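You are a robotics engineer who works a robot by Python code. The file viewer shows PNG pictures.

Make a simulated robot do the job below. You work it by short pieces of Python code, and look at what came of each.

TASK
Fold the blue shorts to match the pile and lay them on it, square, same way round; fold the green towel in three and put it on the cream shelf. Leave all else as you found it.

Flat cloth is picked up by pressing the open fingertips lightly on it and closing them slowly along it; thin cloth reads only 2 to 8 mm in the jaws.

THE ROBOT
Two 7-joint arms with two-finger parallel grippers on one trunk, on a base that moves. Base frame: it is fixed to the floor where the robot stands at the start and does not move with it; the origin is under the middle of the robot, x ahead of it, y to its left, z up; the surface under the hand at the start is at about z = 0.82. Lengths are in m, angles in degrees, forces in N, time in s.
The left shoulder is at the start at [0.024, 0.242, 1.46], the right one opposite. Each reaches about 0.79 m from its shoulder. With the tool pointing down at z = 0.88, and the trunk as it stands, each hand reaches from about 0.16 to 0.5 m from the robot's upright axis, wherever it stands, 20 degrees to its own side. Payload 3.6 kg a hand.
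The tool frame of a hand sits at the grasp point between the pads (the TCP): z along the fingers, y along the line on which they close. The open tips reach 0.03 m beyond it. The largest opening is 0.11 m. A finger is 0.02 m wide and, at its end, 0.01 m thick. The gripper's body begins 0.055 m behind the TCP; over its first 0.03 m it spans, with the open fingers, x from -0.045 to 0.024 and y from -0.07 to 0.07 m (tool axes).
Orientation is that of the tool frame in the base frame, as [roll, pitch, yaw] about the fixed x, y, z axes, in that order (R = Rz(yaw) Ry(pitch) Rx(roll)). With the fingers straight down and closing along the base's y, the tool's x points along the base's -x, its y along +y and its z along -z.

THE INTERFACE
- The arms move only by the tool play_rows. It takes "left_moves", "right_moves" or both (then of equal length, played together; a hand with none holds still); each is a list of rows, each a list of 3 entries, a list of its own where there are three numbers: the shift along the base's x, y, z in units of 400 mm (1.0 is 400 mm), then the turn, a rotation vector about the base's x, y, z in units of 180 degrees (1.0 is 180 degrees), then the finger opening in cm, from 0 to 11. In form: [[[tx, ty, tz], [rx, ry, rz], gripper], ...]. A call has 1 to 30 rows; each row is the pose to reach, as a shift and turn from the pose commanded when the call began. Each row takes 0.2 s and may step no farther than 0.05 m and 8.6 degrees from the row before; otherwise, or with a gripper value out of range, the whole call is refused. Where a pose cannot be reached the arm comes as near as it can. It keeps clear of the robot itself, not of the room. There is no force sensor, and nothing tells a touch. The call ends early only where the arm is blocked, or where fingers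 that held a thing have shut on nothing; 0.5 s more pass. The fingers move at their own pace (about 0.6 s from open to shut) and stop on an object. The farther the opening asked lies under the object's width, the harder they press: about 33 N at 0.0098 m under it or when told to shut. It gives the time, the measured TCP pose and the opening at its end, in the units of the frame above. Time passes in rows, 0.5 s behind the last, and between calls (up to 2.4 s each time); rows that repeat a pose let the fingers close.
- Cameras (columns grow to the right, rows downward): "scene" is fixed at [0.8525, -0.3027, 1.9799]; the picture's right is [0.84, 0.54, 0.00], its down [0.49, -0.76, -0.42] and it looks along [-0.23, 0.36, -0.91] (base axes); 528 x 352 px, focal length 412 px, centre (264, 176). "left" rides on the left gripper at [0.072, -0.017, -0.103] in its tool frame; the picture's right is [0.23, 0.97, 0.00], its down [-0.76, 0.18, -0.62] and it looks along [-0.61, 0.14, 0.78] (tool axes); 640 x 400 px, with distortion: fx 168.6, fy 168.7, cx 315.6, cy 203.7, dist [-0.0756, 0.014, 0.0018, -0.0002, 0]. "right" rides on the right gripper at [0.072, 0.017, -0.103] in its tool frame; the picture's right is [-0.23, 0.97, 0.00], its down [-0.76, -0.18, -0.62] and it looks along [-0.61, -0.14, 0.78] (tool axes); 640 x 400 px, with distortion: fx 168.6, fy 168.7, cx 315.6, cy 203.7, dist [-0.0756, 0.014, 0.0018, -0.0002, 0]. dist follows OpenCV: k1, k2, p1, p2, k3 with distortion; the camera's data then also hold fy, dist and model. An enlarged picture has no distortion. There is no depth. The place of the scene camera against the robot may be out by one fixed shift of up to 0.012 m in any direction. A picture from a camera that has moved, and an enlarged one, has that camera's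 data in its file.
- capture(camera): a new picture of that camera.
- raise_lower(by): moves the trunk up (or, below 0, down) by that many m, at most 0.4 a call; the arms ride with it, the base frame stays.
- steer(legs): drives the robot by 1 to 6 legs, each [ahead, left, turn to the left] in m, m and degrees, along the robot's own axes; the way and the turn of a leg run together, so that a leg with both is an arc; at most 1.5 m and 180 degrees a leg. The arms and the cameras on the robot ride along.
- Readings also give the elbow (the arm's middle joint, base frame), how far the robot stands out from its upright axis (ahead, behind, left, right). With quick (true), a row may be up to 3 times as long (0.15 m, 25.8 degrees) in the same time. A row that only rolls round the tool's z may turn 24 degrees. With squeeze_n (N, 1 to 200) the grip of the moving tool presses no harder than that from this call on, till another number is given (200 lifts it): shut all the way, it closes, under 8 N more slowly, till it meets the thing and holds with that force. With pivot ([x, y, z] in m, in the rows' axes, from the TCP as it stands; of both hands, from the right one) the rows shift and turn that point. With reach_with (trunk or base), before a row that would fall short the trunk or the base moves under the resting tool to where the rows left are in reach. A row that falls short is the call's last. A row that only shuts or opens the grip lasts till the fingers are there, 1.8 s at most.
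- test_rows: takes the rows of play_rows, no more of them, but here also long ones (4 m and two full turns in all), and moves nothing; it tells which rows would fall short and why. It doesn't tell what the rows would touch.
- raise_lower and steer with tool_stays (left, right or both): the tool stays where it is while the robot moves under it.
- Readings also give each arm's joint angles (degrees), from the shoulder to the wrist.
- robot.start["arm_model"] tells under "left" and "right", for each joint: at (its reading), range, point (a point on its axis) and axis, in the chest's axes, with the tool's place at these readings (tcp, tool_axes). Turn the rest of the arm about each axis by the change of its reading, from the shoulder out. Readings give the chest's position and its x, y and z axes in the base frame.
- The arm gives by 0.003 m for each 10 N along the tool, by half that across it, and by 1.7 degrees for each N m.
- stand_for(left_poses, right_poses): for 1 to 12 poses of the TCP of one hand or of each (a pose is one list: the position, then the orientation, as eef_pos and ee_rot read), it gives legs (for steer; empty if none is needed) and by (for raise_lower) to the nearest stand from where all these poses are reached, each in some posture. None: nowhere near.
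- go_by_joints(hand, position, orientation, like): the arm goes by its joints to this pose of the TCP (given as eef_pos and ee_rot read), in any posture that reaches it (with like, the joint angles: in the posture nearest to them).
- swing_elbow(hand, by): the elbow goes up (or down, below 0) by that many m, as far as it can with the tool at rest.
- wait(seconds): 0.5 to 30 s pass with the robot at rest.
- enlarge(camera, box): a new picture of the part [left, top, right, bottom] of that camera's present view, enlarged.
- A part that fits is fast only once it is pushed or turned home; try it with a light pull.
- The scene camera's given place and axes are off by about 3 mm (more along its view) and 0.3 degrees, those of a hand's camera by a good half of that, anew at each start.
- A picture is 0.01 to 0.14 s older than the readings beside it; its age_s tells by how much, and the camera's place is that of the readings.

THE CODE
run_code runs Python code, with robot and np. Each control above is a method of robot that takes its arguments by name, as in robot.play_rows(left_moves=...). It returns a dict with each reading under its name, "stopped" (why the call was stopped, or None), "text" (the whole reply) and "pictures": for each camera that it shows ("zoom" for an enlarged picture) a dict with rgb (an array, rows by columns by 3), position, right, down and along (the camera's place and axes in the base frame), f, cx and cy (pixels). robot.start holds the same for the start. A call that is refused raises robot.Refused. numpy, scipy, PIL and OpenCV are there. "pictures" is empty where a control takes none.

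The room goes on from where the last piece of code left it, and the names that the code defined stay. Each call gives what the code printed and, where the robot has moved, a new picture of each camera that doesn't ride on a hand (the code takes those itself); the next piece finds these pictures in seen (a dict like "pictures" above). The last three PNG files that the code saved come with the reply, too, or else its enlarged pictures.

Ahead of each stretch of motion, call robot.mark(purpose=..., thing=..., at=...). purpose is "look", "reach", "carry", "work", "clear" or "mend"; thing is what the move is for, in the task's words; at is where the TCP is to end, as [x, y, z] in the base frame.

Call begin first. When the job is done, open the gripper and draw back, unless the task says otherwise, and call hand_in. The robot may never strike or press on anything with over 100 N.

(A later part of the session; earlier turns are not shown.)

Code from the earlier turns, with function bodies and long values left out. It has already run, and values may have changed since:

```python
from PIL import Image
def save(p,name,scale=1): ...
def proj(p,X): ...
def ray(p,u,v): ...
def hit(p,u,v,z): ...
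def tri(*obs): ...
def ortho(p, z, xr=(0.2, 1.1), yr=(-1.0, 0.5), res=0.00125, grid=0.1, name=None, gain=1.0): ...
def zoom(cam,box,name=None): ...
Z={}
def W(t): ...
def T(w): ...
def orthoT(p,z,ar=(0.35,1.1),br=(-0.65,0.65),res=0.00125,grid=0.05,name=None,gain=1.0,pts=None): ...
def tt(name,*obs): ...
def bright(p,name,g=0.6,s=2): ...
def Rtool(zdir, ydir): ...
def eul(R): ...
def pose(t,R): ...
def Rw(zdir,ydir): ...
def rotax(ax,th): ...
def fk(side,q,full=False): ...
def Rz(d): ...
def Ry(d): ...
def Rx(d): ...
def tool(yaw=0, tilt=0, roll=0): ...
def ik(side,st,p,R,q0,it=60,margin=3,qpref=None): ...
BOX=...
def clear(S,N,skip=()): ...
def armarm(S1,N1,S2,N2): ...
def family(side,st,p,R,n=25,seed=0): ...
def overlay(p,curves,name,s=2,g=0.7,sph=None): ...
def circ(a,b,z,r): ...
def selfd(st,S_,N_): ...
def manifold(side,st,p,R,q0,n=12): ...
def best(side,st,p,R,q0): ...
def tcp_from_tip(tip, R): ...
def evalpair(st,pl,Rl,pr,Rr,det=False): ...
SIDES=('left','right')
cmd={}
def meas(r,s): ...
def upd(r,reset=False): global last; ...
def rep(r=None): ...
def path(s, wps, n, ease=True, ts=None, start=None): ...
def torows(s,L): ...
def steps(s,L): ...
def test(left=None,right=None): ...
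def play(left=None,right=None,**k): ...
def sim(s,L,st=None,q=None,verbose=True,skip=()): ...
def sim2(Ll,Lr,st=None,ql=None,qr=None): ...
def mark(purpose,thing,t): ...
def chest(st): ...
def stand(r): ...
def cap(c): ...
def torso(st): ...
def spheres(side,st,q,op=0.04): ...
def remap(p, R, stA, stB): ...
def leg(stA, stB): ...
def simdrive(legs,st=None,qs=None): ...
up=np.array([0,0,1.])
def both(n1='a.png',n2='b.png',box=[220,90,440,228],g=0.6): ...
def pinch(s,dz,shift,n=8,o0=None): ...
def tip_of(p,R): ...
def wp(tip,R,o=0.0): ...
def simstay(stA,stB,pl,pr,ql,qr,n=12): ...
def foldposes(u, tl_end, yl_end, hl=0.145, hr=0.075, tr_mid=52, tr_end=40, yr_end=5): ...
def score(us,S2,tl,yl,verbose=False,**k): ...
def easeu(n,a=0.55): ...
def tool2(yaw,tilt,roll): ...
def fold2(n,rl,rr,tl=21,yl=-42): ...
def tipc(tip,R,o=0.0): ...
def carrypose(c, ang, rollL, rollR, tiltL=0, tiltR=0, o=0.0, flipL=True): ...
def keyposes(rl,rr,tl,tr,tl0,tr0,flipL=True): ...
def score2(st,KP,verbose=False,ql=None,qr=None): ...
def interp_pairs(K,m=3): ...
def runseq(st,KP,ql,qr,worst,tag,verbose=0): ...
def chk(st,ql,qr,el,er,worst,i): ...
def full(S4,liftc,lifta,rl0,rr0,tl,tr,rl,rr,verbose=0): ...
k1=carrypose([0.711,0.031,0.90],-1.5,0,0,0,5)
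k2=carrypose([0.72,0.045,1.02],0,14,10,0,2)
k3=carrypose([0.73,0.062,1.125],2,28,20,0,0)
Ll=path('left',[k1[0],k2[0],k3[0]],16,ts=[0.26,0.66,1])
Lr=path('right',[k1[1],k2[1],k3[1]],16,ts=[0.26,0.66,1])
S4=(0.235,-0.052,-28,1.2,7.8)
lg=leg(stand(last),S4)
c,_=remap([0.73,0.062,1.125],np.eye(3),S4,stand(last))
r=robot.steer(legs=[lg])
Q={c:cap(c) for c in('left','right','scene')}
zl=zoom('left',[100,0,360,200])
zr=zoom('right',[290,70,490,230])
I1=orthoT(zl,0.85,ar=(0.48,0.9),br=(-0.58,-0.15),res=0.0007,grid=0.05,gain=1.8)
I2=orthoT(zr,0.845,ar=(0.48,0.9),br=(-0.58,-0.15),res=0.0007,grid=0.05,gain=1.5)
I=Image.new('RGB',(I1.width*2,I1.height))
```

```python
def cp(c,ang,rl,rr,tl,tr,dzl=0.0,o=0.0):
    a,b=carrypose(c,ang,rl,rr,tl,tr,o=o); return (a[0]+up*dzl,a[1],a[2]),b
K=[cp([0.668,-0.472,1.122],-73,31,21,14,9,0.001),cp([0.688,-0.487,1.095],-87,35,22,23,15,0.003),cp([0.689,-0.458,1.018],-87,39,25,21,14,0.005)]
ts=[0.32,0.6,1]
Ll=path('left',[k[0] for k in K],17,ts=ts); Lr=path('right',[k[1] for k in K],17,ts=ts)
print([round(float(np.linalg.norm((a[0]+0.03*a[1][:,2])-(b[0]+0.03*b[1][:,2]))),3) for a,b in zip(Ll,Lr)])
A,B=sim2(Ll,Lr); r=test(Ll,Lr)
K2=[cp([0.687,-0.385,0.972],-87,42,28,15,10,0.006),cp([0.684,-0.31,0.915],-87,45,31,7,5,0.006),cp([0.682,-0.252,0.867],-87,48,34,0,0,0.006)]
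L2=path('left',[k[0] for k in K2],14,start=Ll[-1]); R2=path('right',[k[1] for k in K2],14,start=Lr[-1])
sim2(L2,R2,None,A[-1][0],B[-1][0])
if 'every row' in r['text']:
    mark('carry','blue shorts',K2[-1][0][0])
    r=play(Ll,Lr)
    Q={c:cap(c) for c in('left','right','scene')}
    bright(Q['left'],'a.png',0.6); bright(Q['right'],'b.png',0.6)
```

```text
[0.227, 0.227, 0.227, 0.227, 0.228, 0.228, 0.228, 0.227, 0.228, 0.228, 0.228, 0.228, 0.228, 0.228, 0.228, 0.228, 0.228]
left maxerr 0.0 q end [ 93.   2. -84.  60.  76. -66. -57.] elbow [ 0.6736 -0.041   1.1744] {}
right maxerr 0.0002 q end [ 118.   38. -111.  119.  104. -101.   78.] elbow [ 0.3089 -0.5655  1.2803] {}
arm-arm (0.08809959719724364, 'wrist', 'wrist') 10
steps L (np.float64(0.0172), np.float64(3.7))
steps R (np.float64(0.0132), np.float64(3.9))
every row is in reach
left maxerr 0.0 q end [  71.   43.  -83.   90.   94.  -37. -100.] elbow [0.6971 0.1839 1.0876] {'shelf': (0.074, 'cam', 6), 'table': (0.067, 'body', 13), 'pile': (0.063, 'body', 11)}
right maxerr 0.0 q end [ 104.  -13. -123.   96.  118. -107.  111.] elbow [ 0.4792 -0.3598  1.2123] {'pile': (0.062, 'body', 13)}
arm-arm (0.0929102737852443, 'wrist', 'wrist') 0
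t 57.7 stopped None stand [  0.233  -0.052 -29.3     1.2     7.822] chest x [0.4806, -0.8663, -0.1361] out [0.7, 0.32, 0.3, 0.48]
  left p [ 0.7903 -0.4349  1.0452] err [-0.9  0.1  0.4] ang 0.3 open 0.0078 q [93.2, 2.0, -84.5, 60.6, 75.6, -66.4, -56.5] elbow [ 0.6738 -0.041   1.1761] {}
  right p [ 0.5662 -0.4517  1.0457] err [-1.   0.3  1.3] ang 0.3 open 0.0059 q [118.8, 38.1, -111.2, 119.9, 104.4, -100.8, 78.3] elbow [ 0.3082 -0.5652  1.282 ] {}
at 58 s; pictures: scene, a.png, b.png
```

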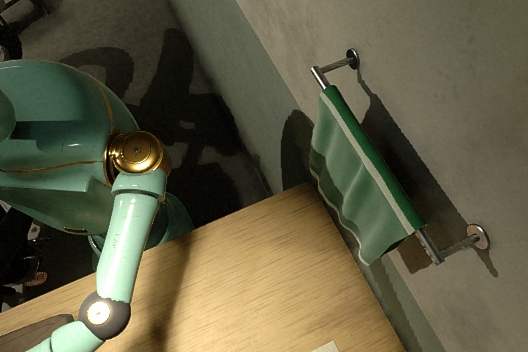

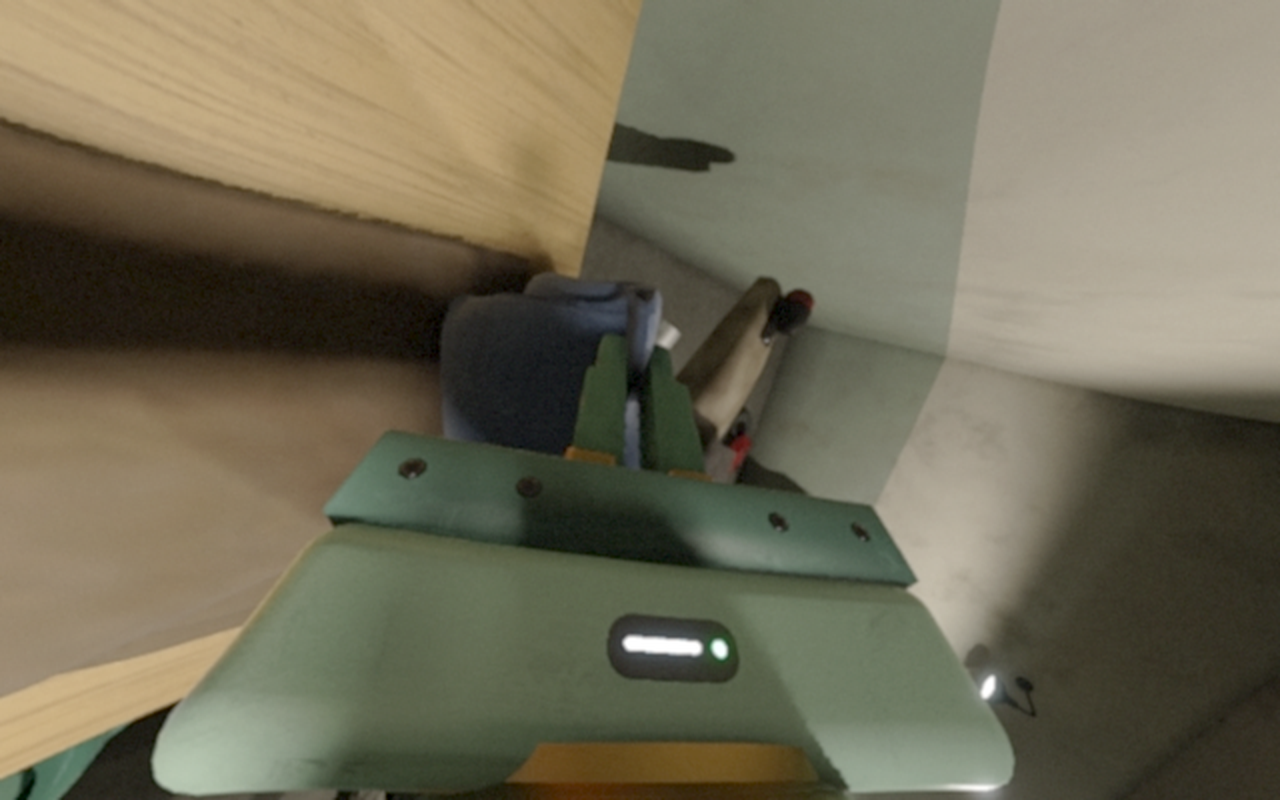

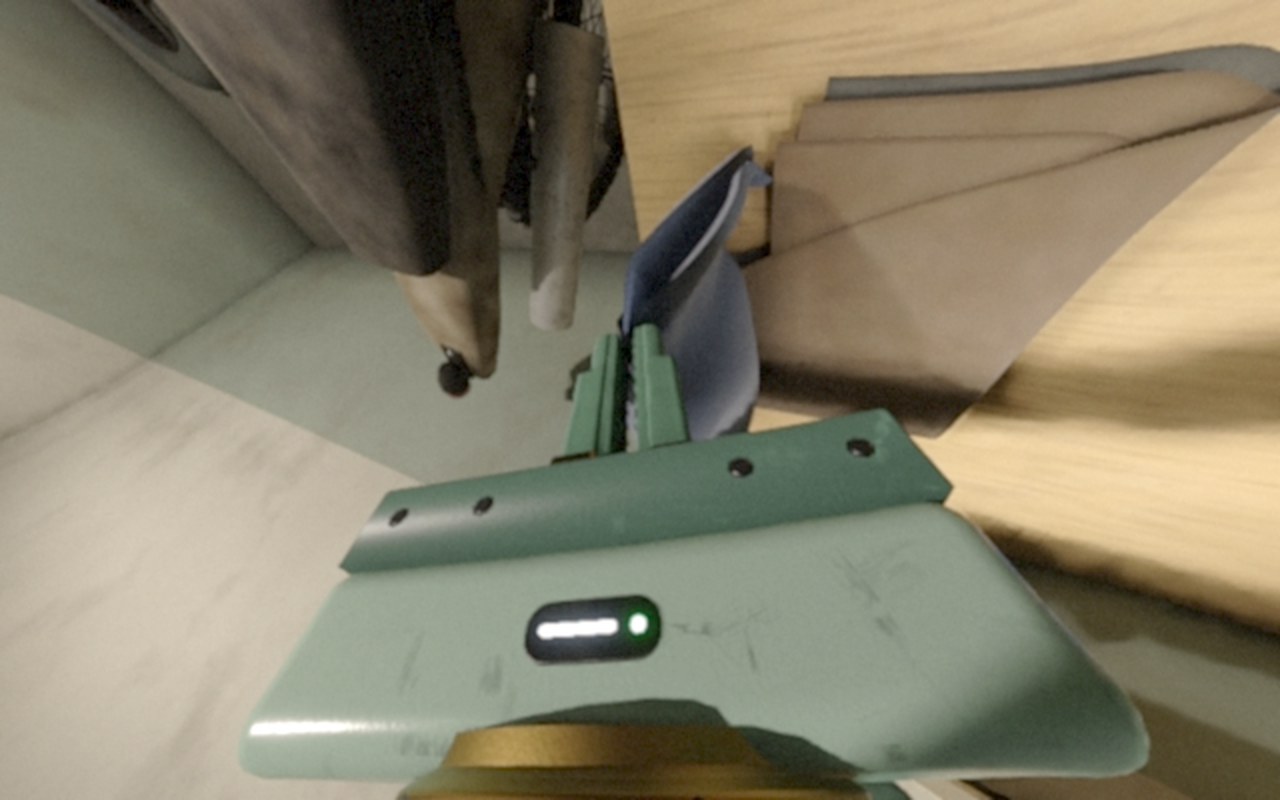

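```python
zl=zoom('left',[195,115,355,230]); zr=zoom('right',[290,55,420,225])
bright(zl,'a.png',0.5); bright(zr,'b.png',0.55)
print(T(zl['position']),T(zr['position']))
for nm,p,u,v in[('hem inner',Q['left'],445,320),('hem inner2',Q['left'],443,400),('waist',Q['left'],540,276),('outer',Q['right'],751,147),('mid',Q['right'],757,390)]:
    print(nm,[T(hit(p,u/2,v/2,z)) for z in(0.83,0.855,0.88)])
```

```text
[ 0.816  -0.3438  1.1294] [ 0.4687 -0.4068  1.1143]
hem inner [array([ 0.7785, -0.4302,  0.83  ]), array([ 0.7817, -0.423 ,  0.855 ]), array([ 0.7848, -0.4158,  0.88  ])]
hem inner2 [array([ 0.7097, -0.4364,  0.83  ]), array([ 0.7185, -0.4286,  0.855 ]), array([ 0.7274, -0.4209,  0.88  ])]
waist [array([ 0.8327, -0.5062,  0.83  ]), array([ 0.8313, -0.4927,  0.855 ]), array([ 0.8299, -0.4791,  0.88  ])]
outer [array([ 0.554 , -0.4431,  0.83  ]), array([ 0.5465, -0.4399,  0.855 ]), array([ 0.539 , -0.4367,  0.88  ])]
mid [array([ 0.8175, -0.4097,  0.83  ]), array([ 0.7868, -0.4094,  0.855 ]), array([ 0.7561, -0.4092,  0.88  ])]
at 58 s; pictures: a.png, b.png
```

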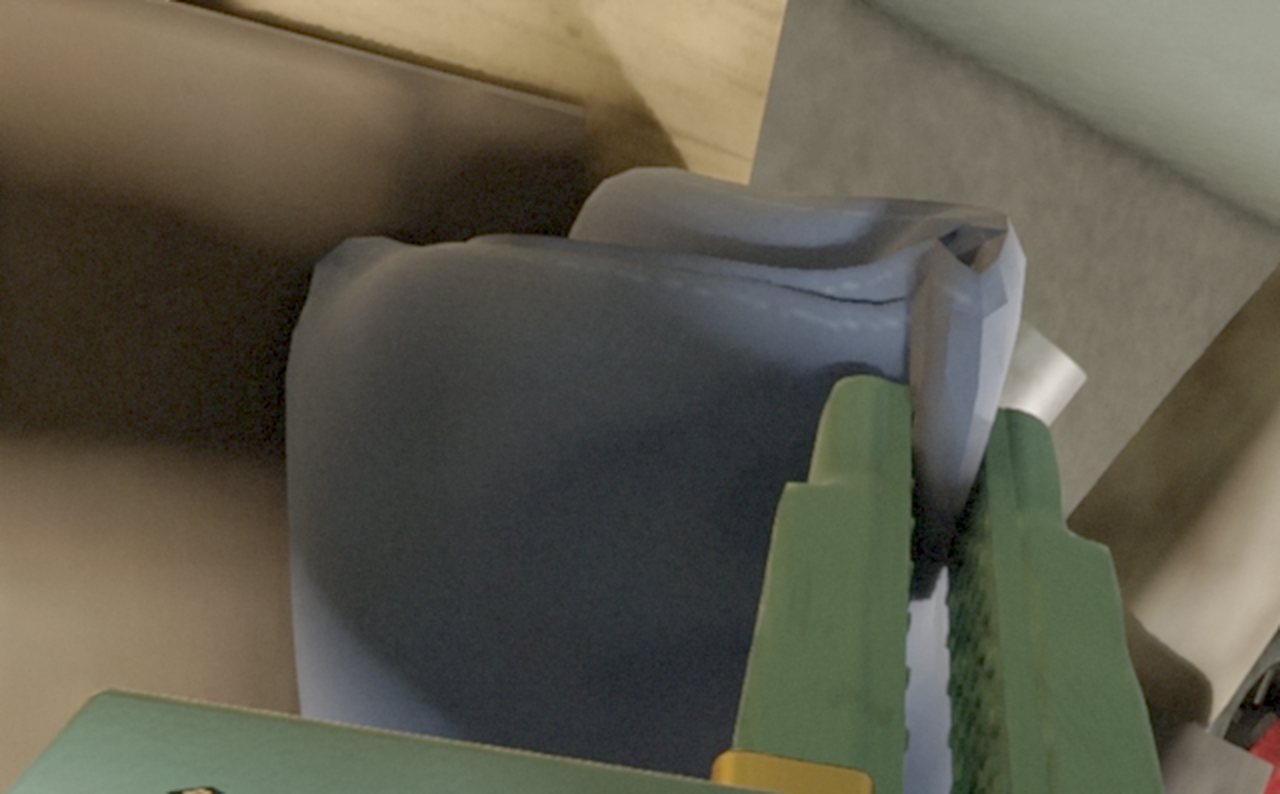

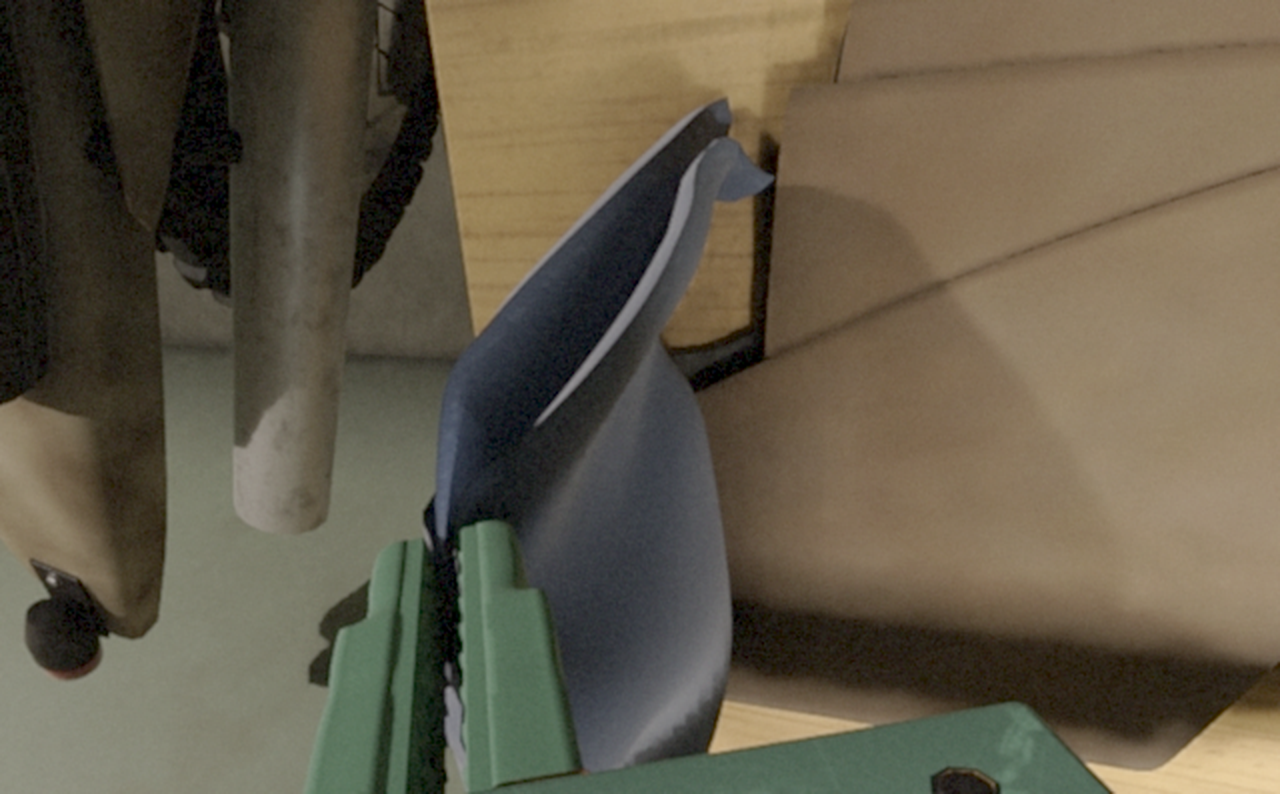

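```python
K2=[cp([0.688,-0.395,1.010],-87,41,27,16,11,0.005),cp([0.686,-0.325,0.968],-87,44,30,10,7,0.006),cp([0.684,-0.277,0.912],-87,46,32,4,3,0.006),cp([0.682,-0.252,0.870],-87,48,34,0,0,0.006)]
ts=[0.24,0.55,0.82,1]
L2=path('left',[k[0] for k in K2],16,ts=ts); R2=path('right',[k[1] for k in K2],16,ts=ts)
sim2(L2,R2); r=test(L2,R2)
if 'every row' in r['text']:
    r=play(L2,R2)
    Q={c:cap(c) for c in('left','right','scene')}
    bright(Q['left'],'a.png',0.6); bright(Q['right'],'b.png',0.6); bright(zoom('scene',[0,280,120,352]),'c.png',0.7)
```

```text
left maxerr 0.0 q end [ 69.  43. -81.  90.  94. -38. -99.] elbow [0.6951 0.1848 1.0842] {'shelf': (0.046, 'cam', 7), 'table': (0.07, 'body', 15), 'pile': (0.067, 'body', 15)}
right maxerr 0.0002 q end [ 105.  -14. -124.   96.  119. -105.  110.] elbow [ 0.4791 -0.3565  1.2196] {'pile': (0.065, 'body', 15)}
arm-arm (0.09329004239389982, 'wrist', 'wrist') 0
steps L (np.float64(0.0219), np.float64(1.8))
steps R (np.float64(0.0221), np.float64(1.3))
every row is in reach
t 61.6 stopped None stand [  0.233  -0.052 -29.3     1.2     7.799] chest x [0.4805, -0.8664, -0.1357] out [0.61, 0.32, 0.5, 0.3]
  left p [ 0.7947 -0.2236  0.8972] err [0.  0.2 1.1] ang 0.3 open 0.0078 q [70.2, 42.9, -81.5, 90.5, 92.7, -38.3, -97.8] elbow [0.697  0.1851 1.087 ] {}
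  right p [ 0.566  -0.24    0.8963] err [-1.3  1.3  1.4] ang 0.2 open 0.0059 q [104.4, -12.7, -122.8, 97.0, 118.4, -107.0, 111.7] elbow [ 0.4798 -0.3603  1.217 ] {}
at 62 s; pictures: scene, a.png, b.png, c.png
```

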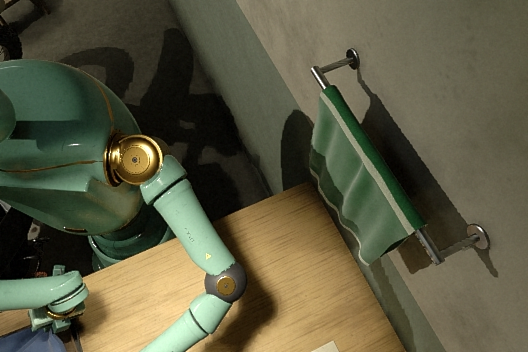

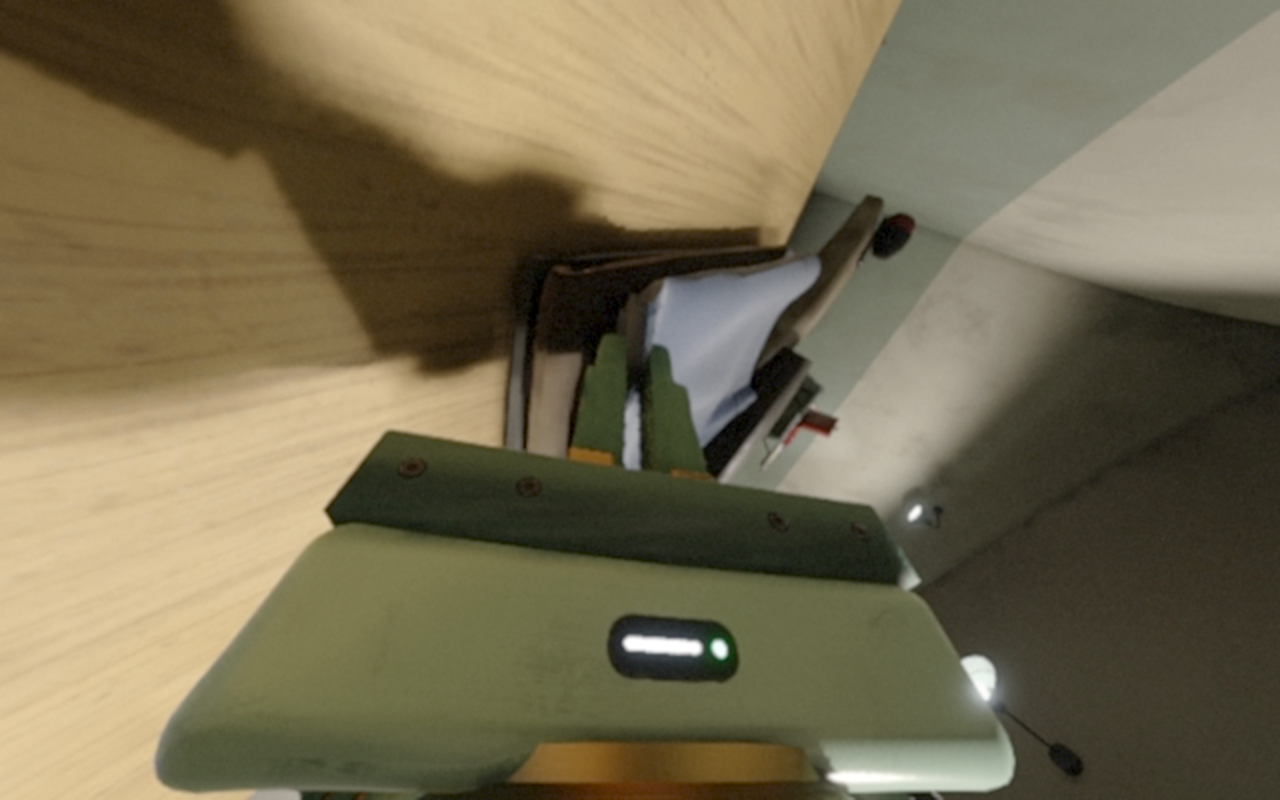

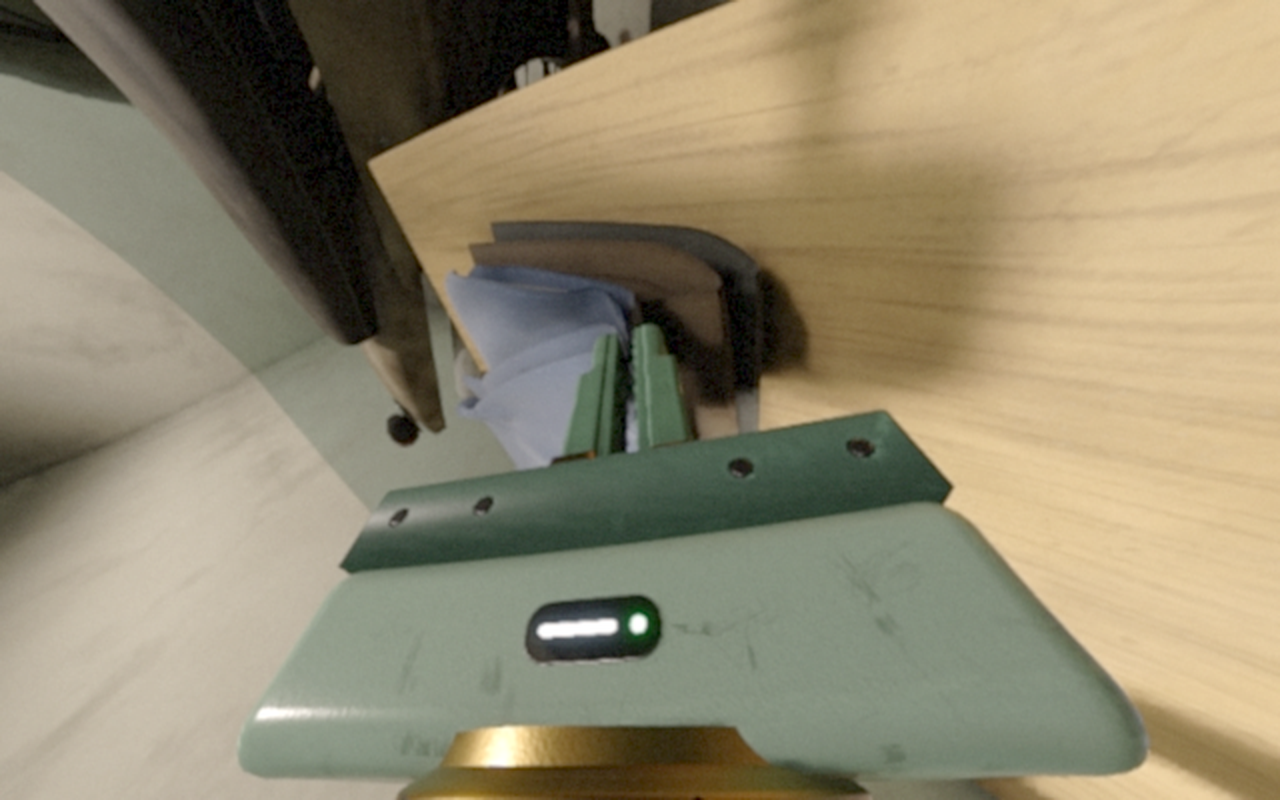

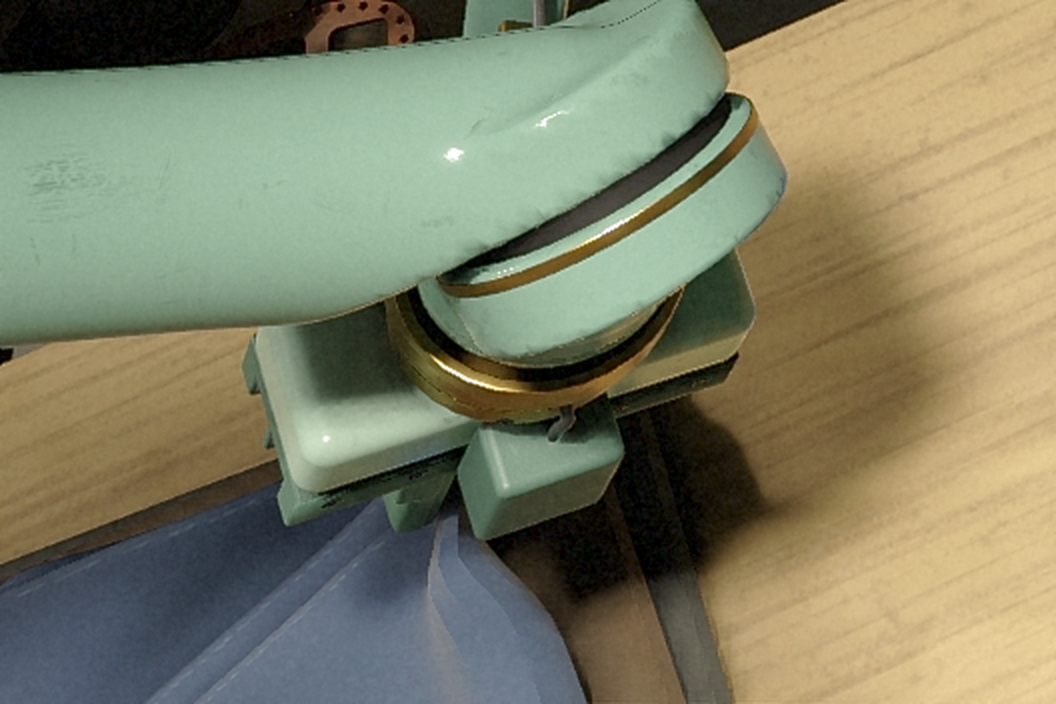

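```python
zs=zoom('scene',[0,280,120,352]); zl=zoom('left',[235,100,435,240]); zr=zoom('right',[205,90,405,240])
bright(zl,'a.png',0.55); bright(zr,'b.png',0.55)
Is=[orthoT(p,z,ar=(0.48,0.9),br=(-0.55,-0.17),res=0.0009,grid=0.05,gain=g) for p,z,g in[(zs,0.86,1.6),(zl,0.862,2),(zr,0.855,1.6)]]
I=Image.new('RGB',(Is[0].width*3,Is[0].height))
for i,x in enumerate(Is): I.paste(x,(i*x.width,0))
I.save('c.png'); print(T(zl['position']),T(zr['position']))
```

```text
[ 0.862  -0.132   0.9537] [ 0.4896 -0.1726  0.9725]
at 62 s; pictures: a.png, b.png, c.png
```

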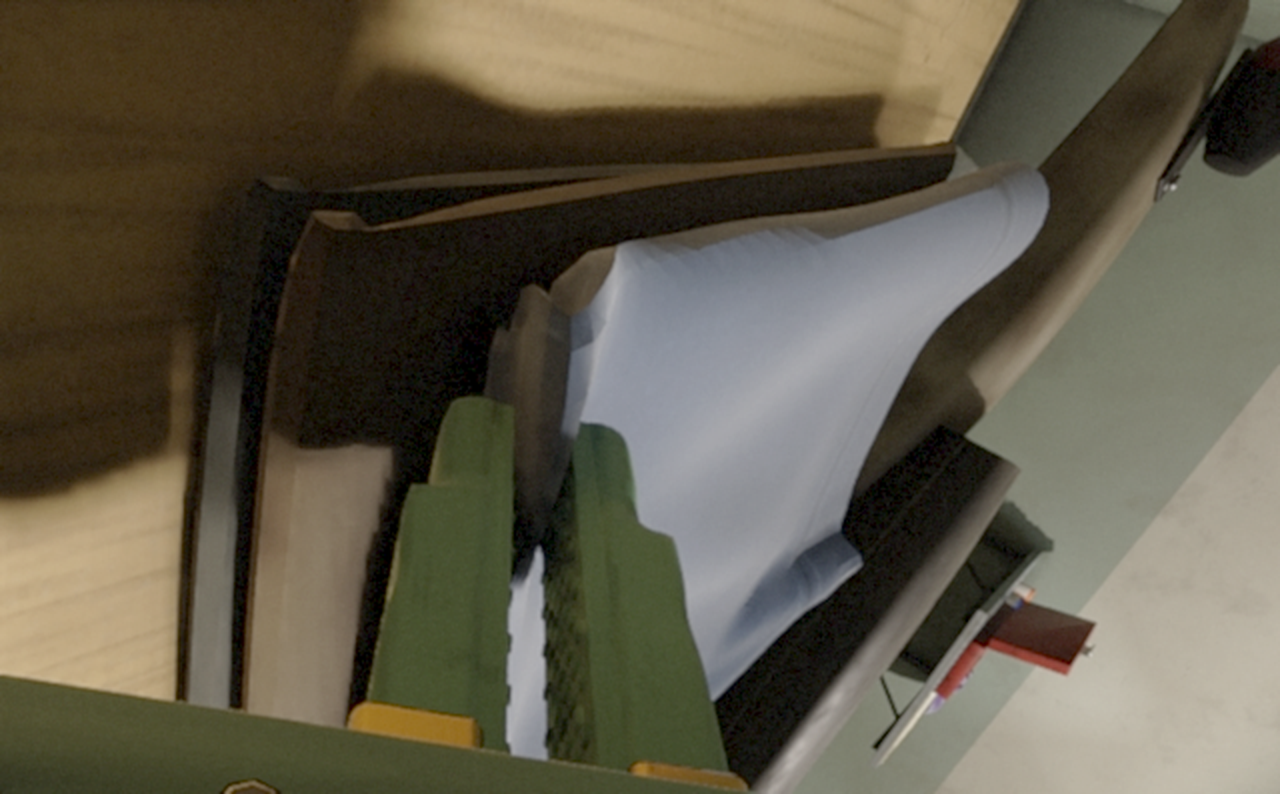

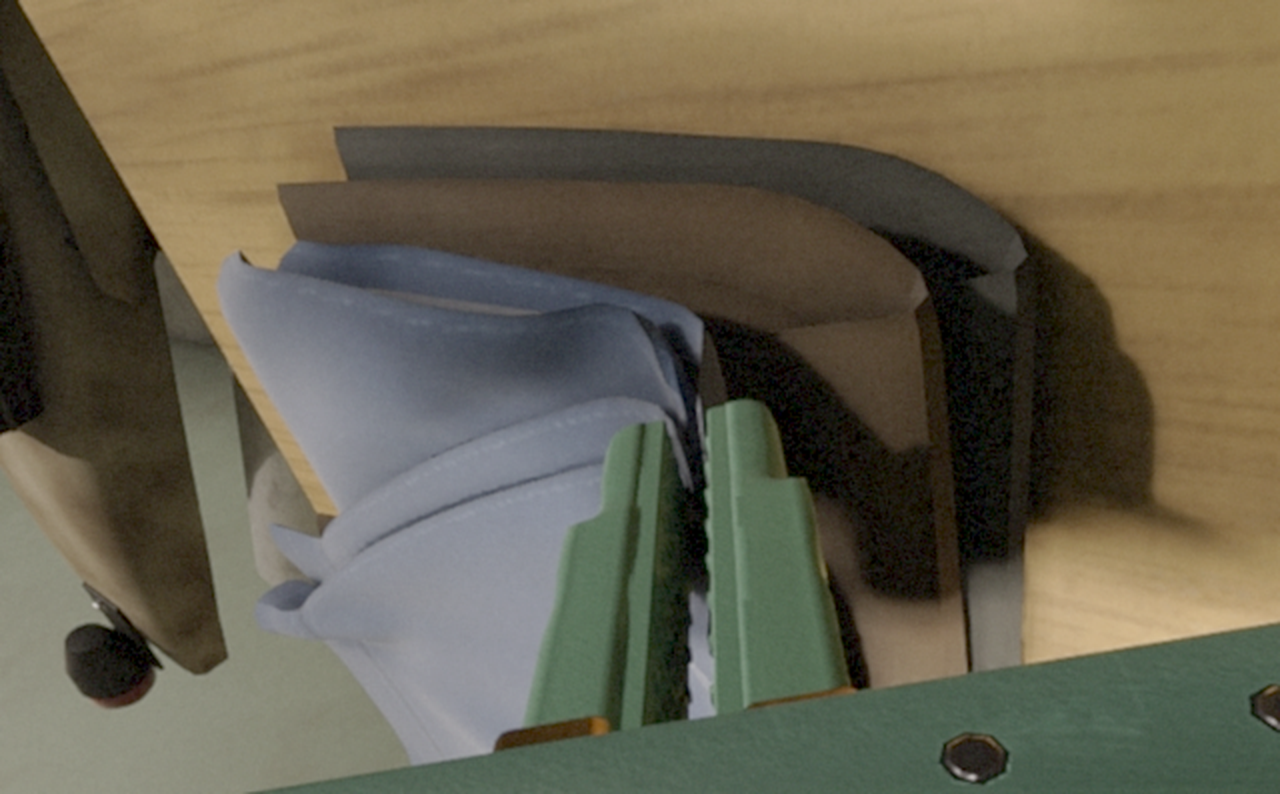

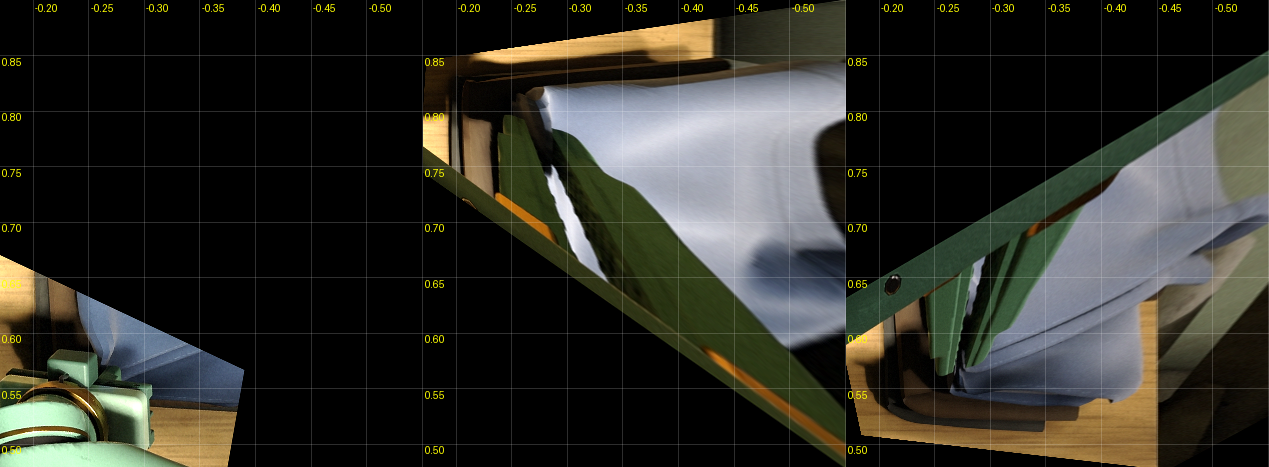

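```python
tt('waist curl',(zl,862/2,565/2),(zr,258/2,612/2))
tt('hem outer upper',(zr,240/2,253/2),(zs,0/2,590/2)) 
for z in(0.84,0.85,0.86,0.87):
    print(z,'hemU',T(hit(zr,240/2,253/2,z))[:2],'brown hem',T(hit(zr,279/2,185/2,z))[:2],'gray hem',T(hit(zr,336/2,128/2,z))[:2],'brown corner',T(hit(zr,920/2,305/2,z))[:2],'blue corner',T(hit(zr,703/2,320/2,z))[:2],'| L brown corner',T(hit(zl,315/2,212/2,z))[:2],'L brown waist',T(hit(zl,955/2,146/2,z))[:2],'blue waist',T(hit(zl,1003/2,163/2,z))[:2])
print(BOX['pile'])
```

```text
waist curl T [ 0.6836 -0.5122  0.8801] err [0.0073 0.0073]
hem outer upper T [ 0.5355 -0.3831  0.8657] err [0.003 0.003]
0.84 hemU [ 0.5442 -0.4387] brown hem [ 0.5262 -0.4017] gray hem [ 0.5146 -0.3678] brown corner [ 0.5489 -0.2283] blue corner [ 0.5544 -0.2741] | L brown corner [ 0.8206 -0.2268] L brown waist [ 0.8442 -0.5117] blue waist [ 0.841  -0.5845]
0.85 hemU [ 0.5401 -0.4187] brown hem [ 0.5234 -0.3844] gray hem [ 0.5128 -0.3531] brown corner [ 0.5444 -0.2241] blue corner [ 0.5495 -0.2665] | L brown corner [ 0.8243 -0.2185] L brown waist [ 0.8458 -0.4783] blue waist [ 0.8429 -0.5447]
0.86 hemU [ 0.536  -0.3986] brown hem [ 0.5207 -0.3671] gray hem [ 0.5109 -0.3383] brown corner [ 0.54   -0.2199] blue corner [ 0.5446 -0.2588] | L brown corner [ 0.8279 -0.2101] L brown waist [ 0.8473 -0.4449] blue waist [ 0.8447 -0.5049]
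0.87 hemU [ 0.5319 -0.3785] brown hem [ 0.5179 -0.3498] gray hem [ 0.509  -0.3236] brown corner [ 0.5355 -0.2157] blue corner [ 0.5398 -0.2511] | L brown corner [ 0.8315 -0.2018] L brown waist [ 0.8489 -0.4115] blue waist [ 0.8466 -0.4651]
([0.51, -0.49, 0.82], [0.835, -0.21, 0.86])
at 62 s; pictures: none, as the robot has not moved
```

```python
bdir=np.array([0,1,0.])
def release(s,shift,o1=0.022,back=0.034,rise=0.045,unroll=12,n=(4,3,8)):
    p,R,_=cmd[s]; o0=last[s+'_opening']; y=R[:,1]*(1 if R[2,1]<0 else -1)  # toward the lower finger
    p1=p+shift; L=path(s,[(p1,R,0.0)],n[0])
    for k in range(1,n[1]+1):
        u=k/n[1]; o=o0+(o1-o0)*u; L.append((p1-y*(o-o0)/2+bdir*0.002*u,R,o))
    p2=L[-1][0]; R3=Rx(unroll)@R
    L+=path(s,[(p2+bdir*back+up*0.002,R,o1),(p2+bdir*(back+0.012)+up*rise,R3,0.03)],n[2],start=L[-1],ts=[0.5,1])
    return L
sh=np.array([0,0.012,-0.004])
L3=release('left',sh); R3=release('right',sh,unroll=16)
sim2(L3,R3); r=test(L3,R3)
if 'every row' in r['text']:
    mark('carry','blue shorts',L3[3][0]); 
    r=play(L3[:4],R3[:4])
    mark('clear','blue shorts',L3[-1][0])
    r=play(L3[4:],R3[4:])
    Q={c:cap(c) for c in('left','right','scene')}
    bright(Q['left'],'a.png',0.6); bright(Q['right'],'b.png',0.6); bright(zoom('scene',[0,280,120,352]),'c.png',0.7)
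```

```text
left maxerr 0.0001 q end [ 80.  51. -84.  99.  99. -56. -87.] elbow [0.7017 0.2169 1.1332] {'shelf': (0.048, 'wrist', 14), 'table': (0.066, 'body', 3), 'pile': (0.068, 'body', 0)}
right maxerr 0.0002 q end [ 105.   -8. -110.  100.  120. -102.  107.] elbow [ 0.4718 -0.3826  1.2284] {'pile': (0.065, 'body', 0)}
arm-arm (0.11734246990714309, 'wrist', 'wrist') 0
steps L (np.float64(0.0139), np.float64(3.8))
steps R (np.float64(0.0139), np.float64(5.0))
every row is in reach
t 62.8 stopped None stand [  0.233  -0.052 -29.3     1.199   7.892] chest x [0.4804, -0.8662, -0.1373] out [0.6, 0.32, 0.51, 0.31]
  left p [ 0.794  -0.2113  0.8934] err [-0.6  0.5  1.3] ang 0.3 open 0.0078 q [69.5, 45.0, -81.4, 92.2, 92.9, -37.8, -98.6] elbow [0.6946 0.1967 1.086 ] {}
  right p [ 0.5658 -0.2289  0.8924] err [-1.4  0.3  1.5] ang 0.1 open 0.0059 q [101.7, -13.3, -120.7, 95.7, 118.9, -111.3, 114.0] elbow [ 0.4813 -0.3569  1.202 ] {}
t 66.2 stopped None stand [  0.233  -0.052 -29.3     1.199   7.903] chest x [0.4804, -0.8662, -0.1375] out [0.59, 0.32, 0.53, 0.3]
  left p [ 0.7943 -0.1686  0.9426] err [-0.7 -0.1  0.2] ang 0.3 open 0.0289 q [79.6, 50.7, -83.5, 100.4, 98.0, -56.8, -85.7] elbow [0.7023 0.2188 1.13  ] {'shelf': (0.051, 'wrist')}
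  right p [ 0.5663 -0.1877  0.9417] err [-1.3  0.2  1.3] ang 0.1 open 0.0281 q [101.5, -6.2, -106.4, 101.2, 120.3, -109.7, 111.2] elbow [ 0.4733 -0.3914  1.207 ] {}
at 66 s; pictures: scene, a.png, b.png, c.png
```

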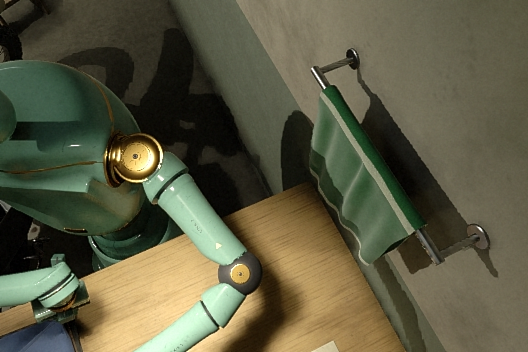

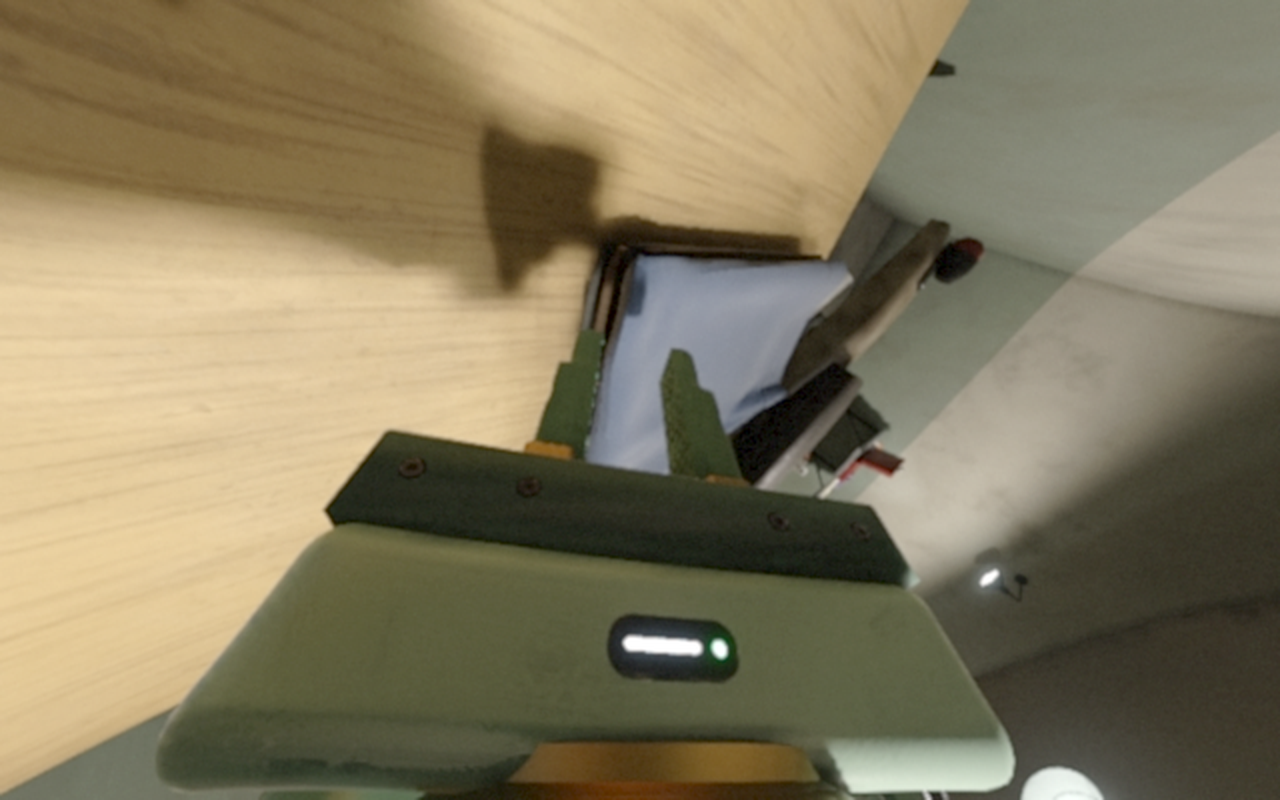

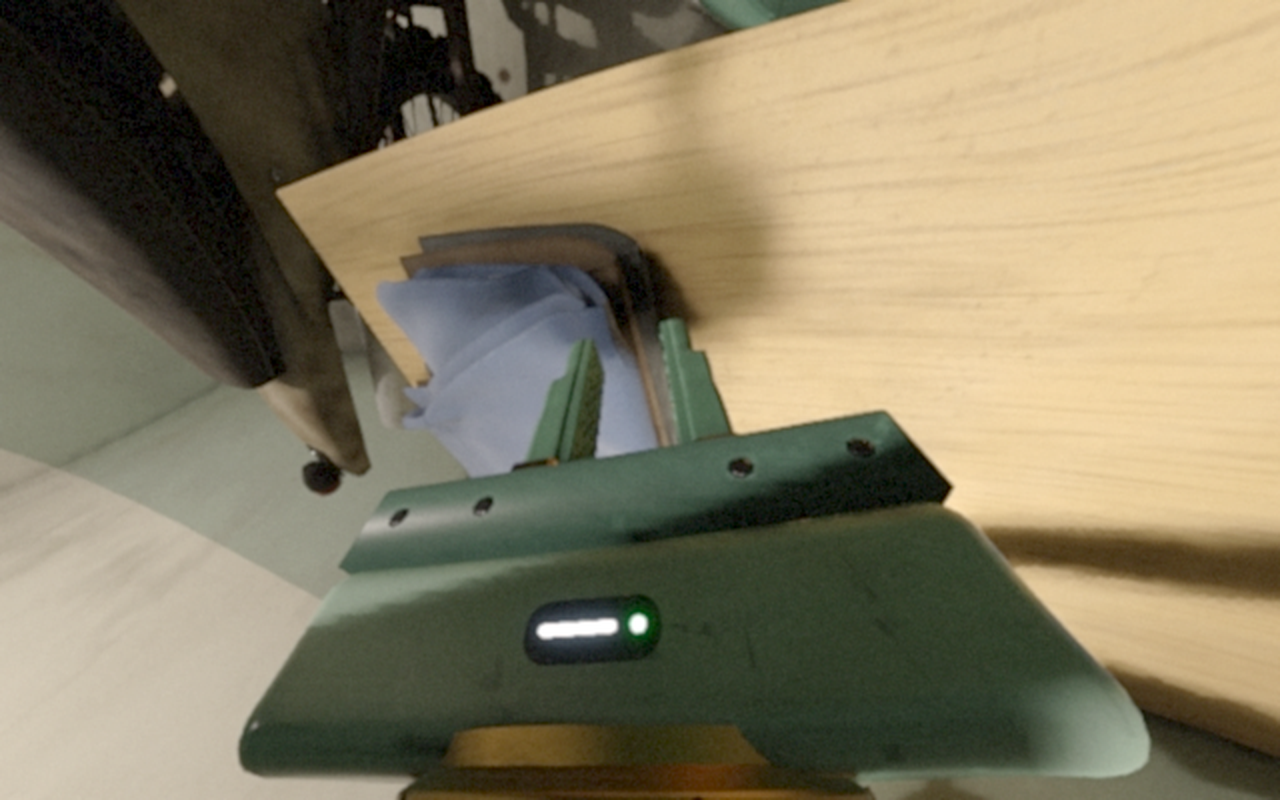

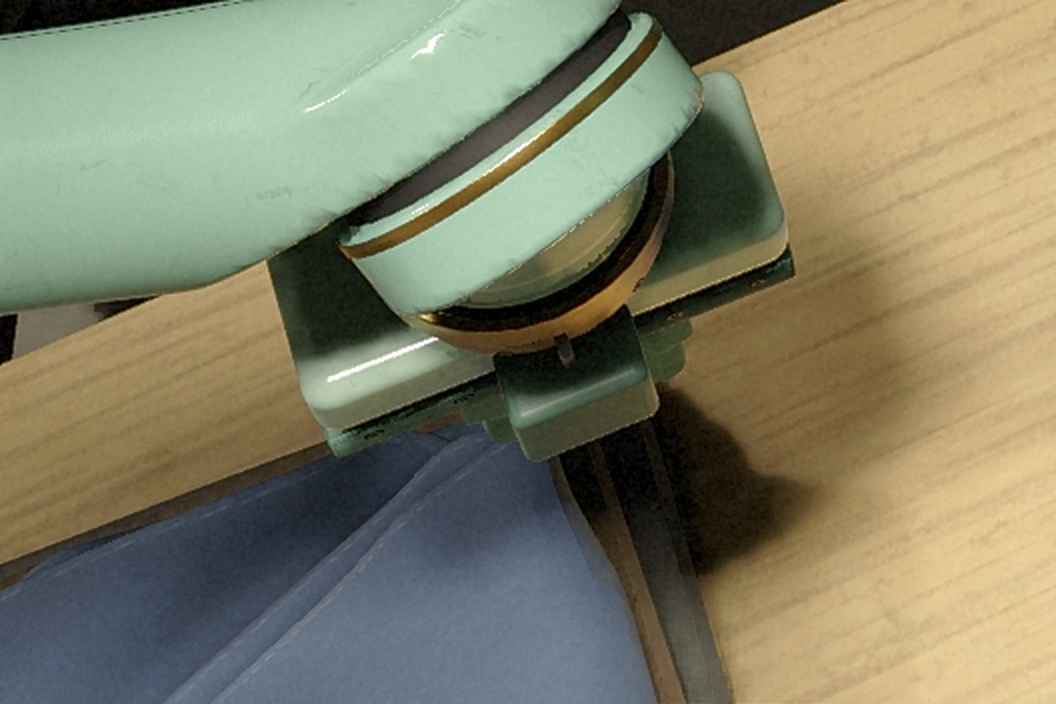

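```python
def hitb(p,u,v,b):
    d=T(ray(p,u,v)); o=T(p['position']); return o+d*(b-o[1])/d[1]
tt('near bottom',(Z['tw_near'],366/2,620/2),(Z['tw_l'],832/2,153/2))
tt('far bottom',(Z['tw_far'],220/2,629/2),(Z['tw_l'],143/2,650/2))
for b in(0.465,0.475,0.485,0.495):
    print(b,'front far',hitb(Z['tw_far'],220/2,629/2,b),'back far',hitb(Z['tw_far'],325/2,555/2,b),'rail far end',hitb(Z['tw_far'],822/2,605/2,b),'top far',hitb(Z['tw_far'],660/2,305/2,b),'top near',hitb(Z['tw_near'],465/2,172/2,b),'rail near',hitb(Z['tw_near'],390/2,72/2,b))
pts=[(220,629),(150,545),(155,465),(85,340),(0,275)]
print([T(hit(Z['tw_far'],u/2,v/2,1.13))[:2] for u,v in pts])
zt=zoom('scene',[290,70,450,280]); orthoT(zt,1.13,ar=(0.45,0.95),br=(0.35,0.65),res=0.0007,grid=0.05,gain=2,name='a.png')
```

```text
near bottom T [0.5474 0.474  1.1182] err [0.0052 0.0052]
far bottom T [0.8019 0.4596 1.1412] err [0.0051 0.0051]
0.465 front far [0.8016 0.465  1.1413] back far [0.8064 0.465  1.2325] rail far end [0.868  0.465  1.4226] top far [0.815  0.465  1.4334] top near [0.5508 0.465  1.4332] rail near [0.5041 0.465  1.4281]
0.475 front far [0.7986 0.475  1.1106] back far [0.8035 0.475  1.2051] rail far end [0.8674 0.475  1.4022] top far [0.8124 0.475  1.4134] top near [0.5386 0.475  1.4132] rail near [0.4902 0.475  1.4079]
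0.485 front far [0.7956 0.485  1.0799] back far [0.8007 0.485  1.1777] rail far end [0.8668 0.485  1.3818] top far [0.8099 0.485  1.3933] top near [0.5264 0.485  1.3932] rail near [0.4763 0.485  1.3877]
0.495 front far [0.7926 0.495  1.0492] back far [0.7978 0.495  1.1503] rail far end [0.8662 0.495  1.3614] top far [0.8074 0.495  1.3733] top near [0.5142 0.495  1.3731] rail near [0.4624 0.495  1.3675]
[array([0.8005, 0.4687]), array([0.7747, 0.4638]), array([0.7574, 0.4756]), array([0.7211, 0.4763]), array([0.6963, 0.4651])]
at 66 s; pictures: a.png
```

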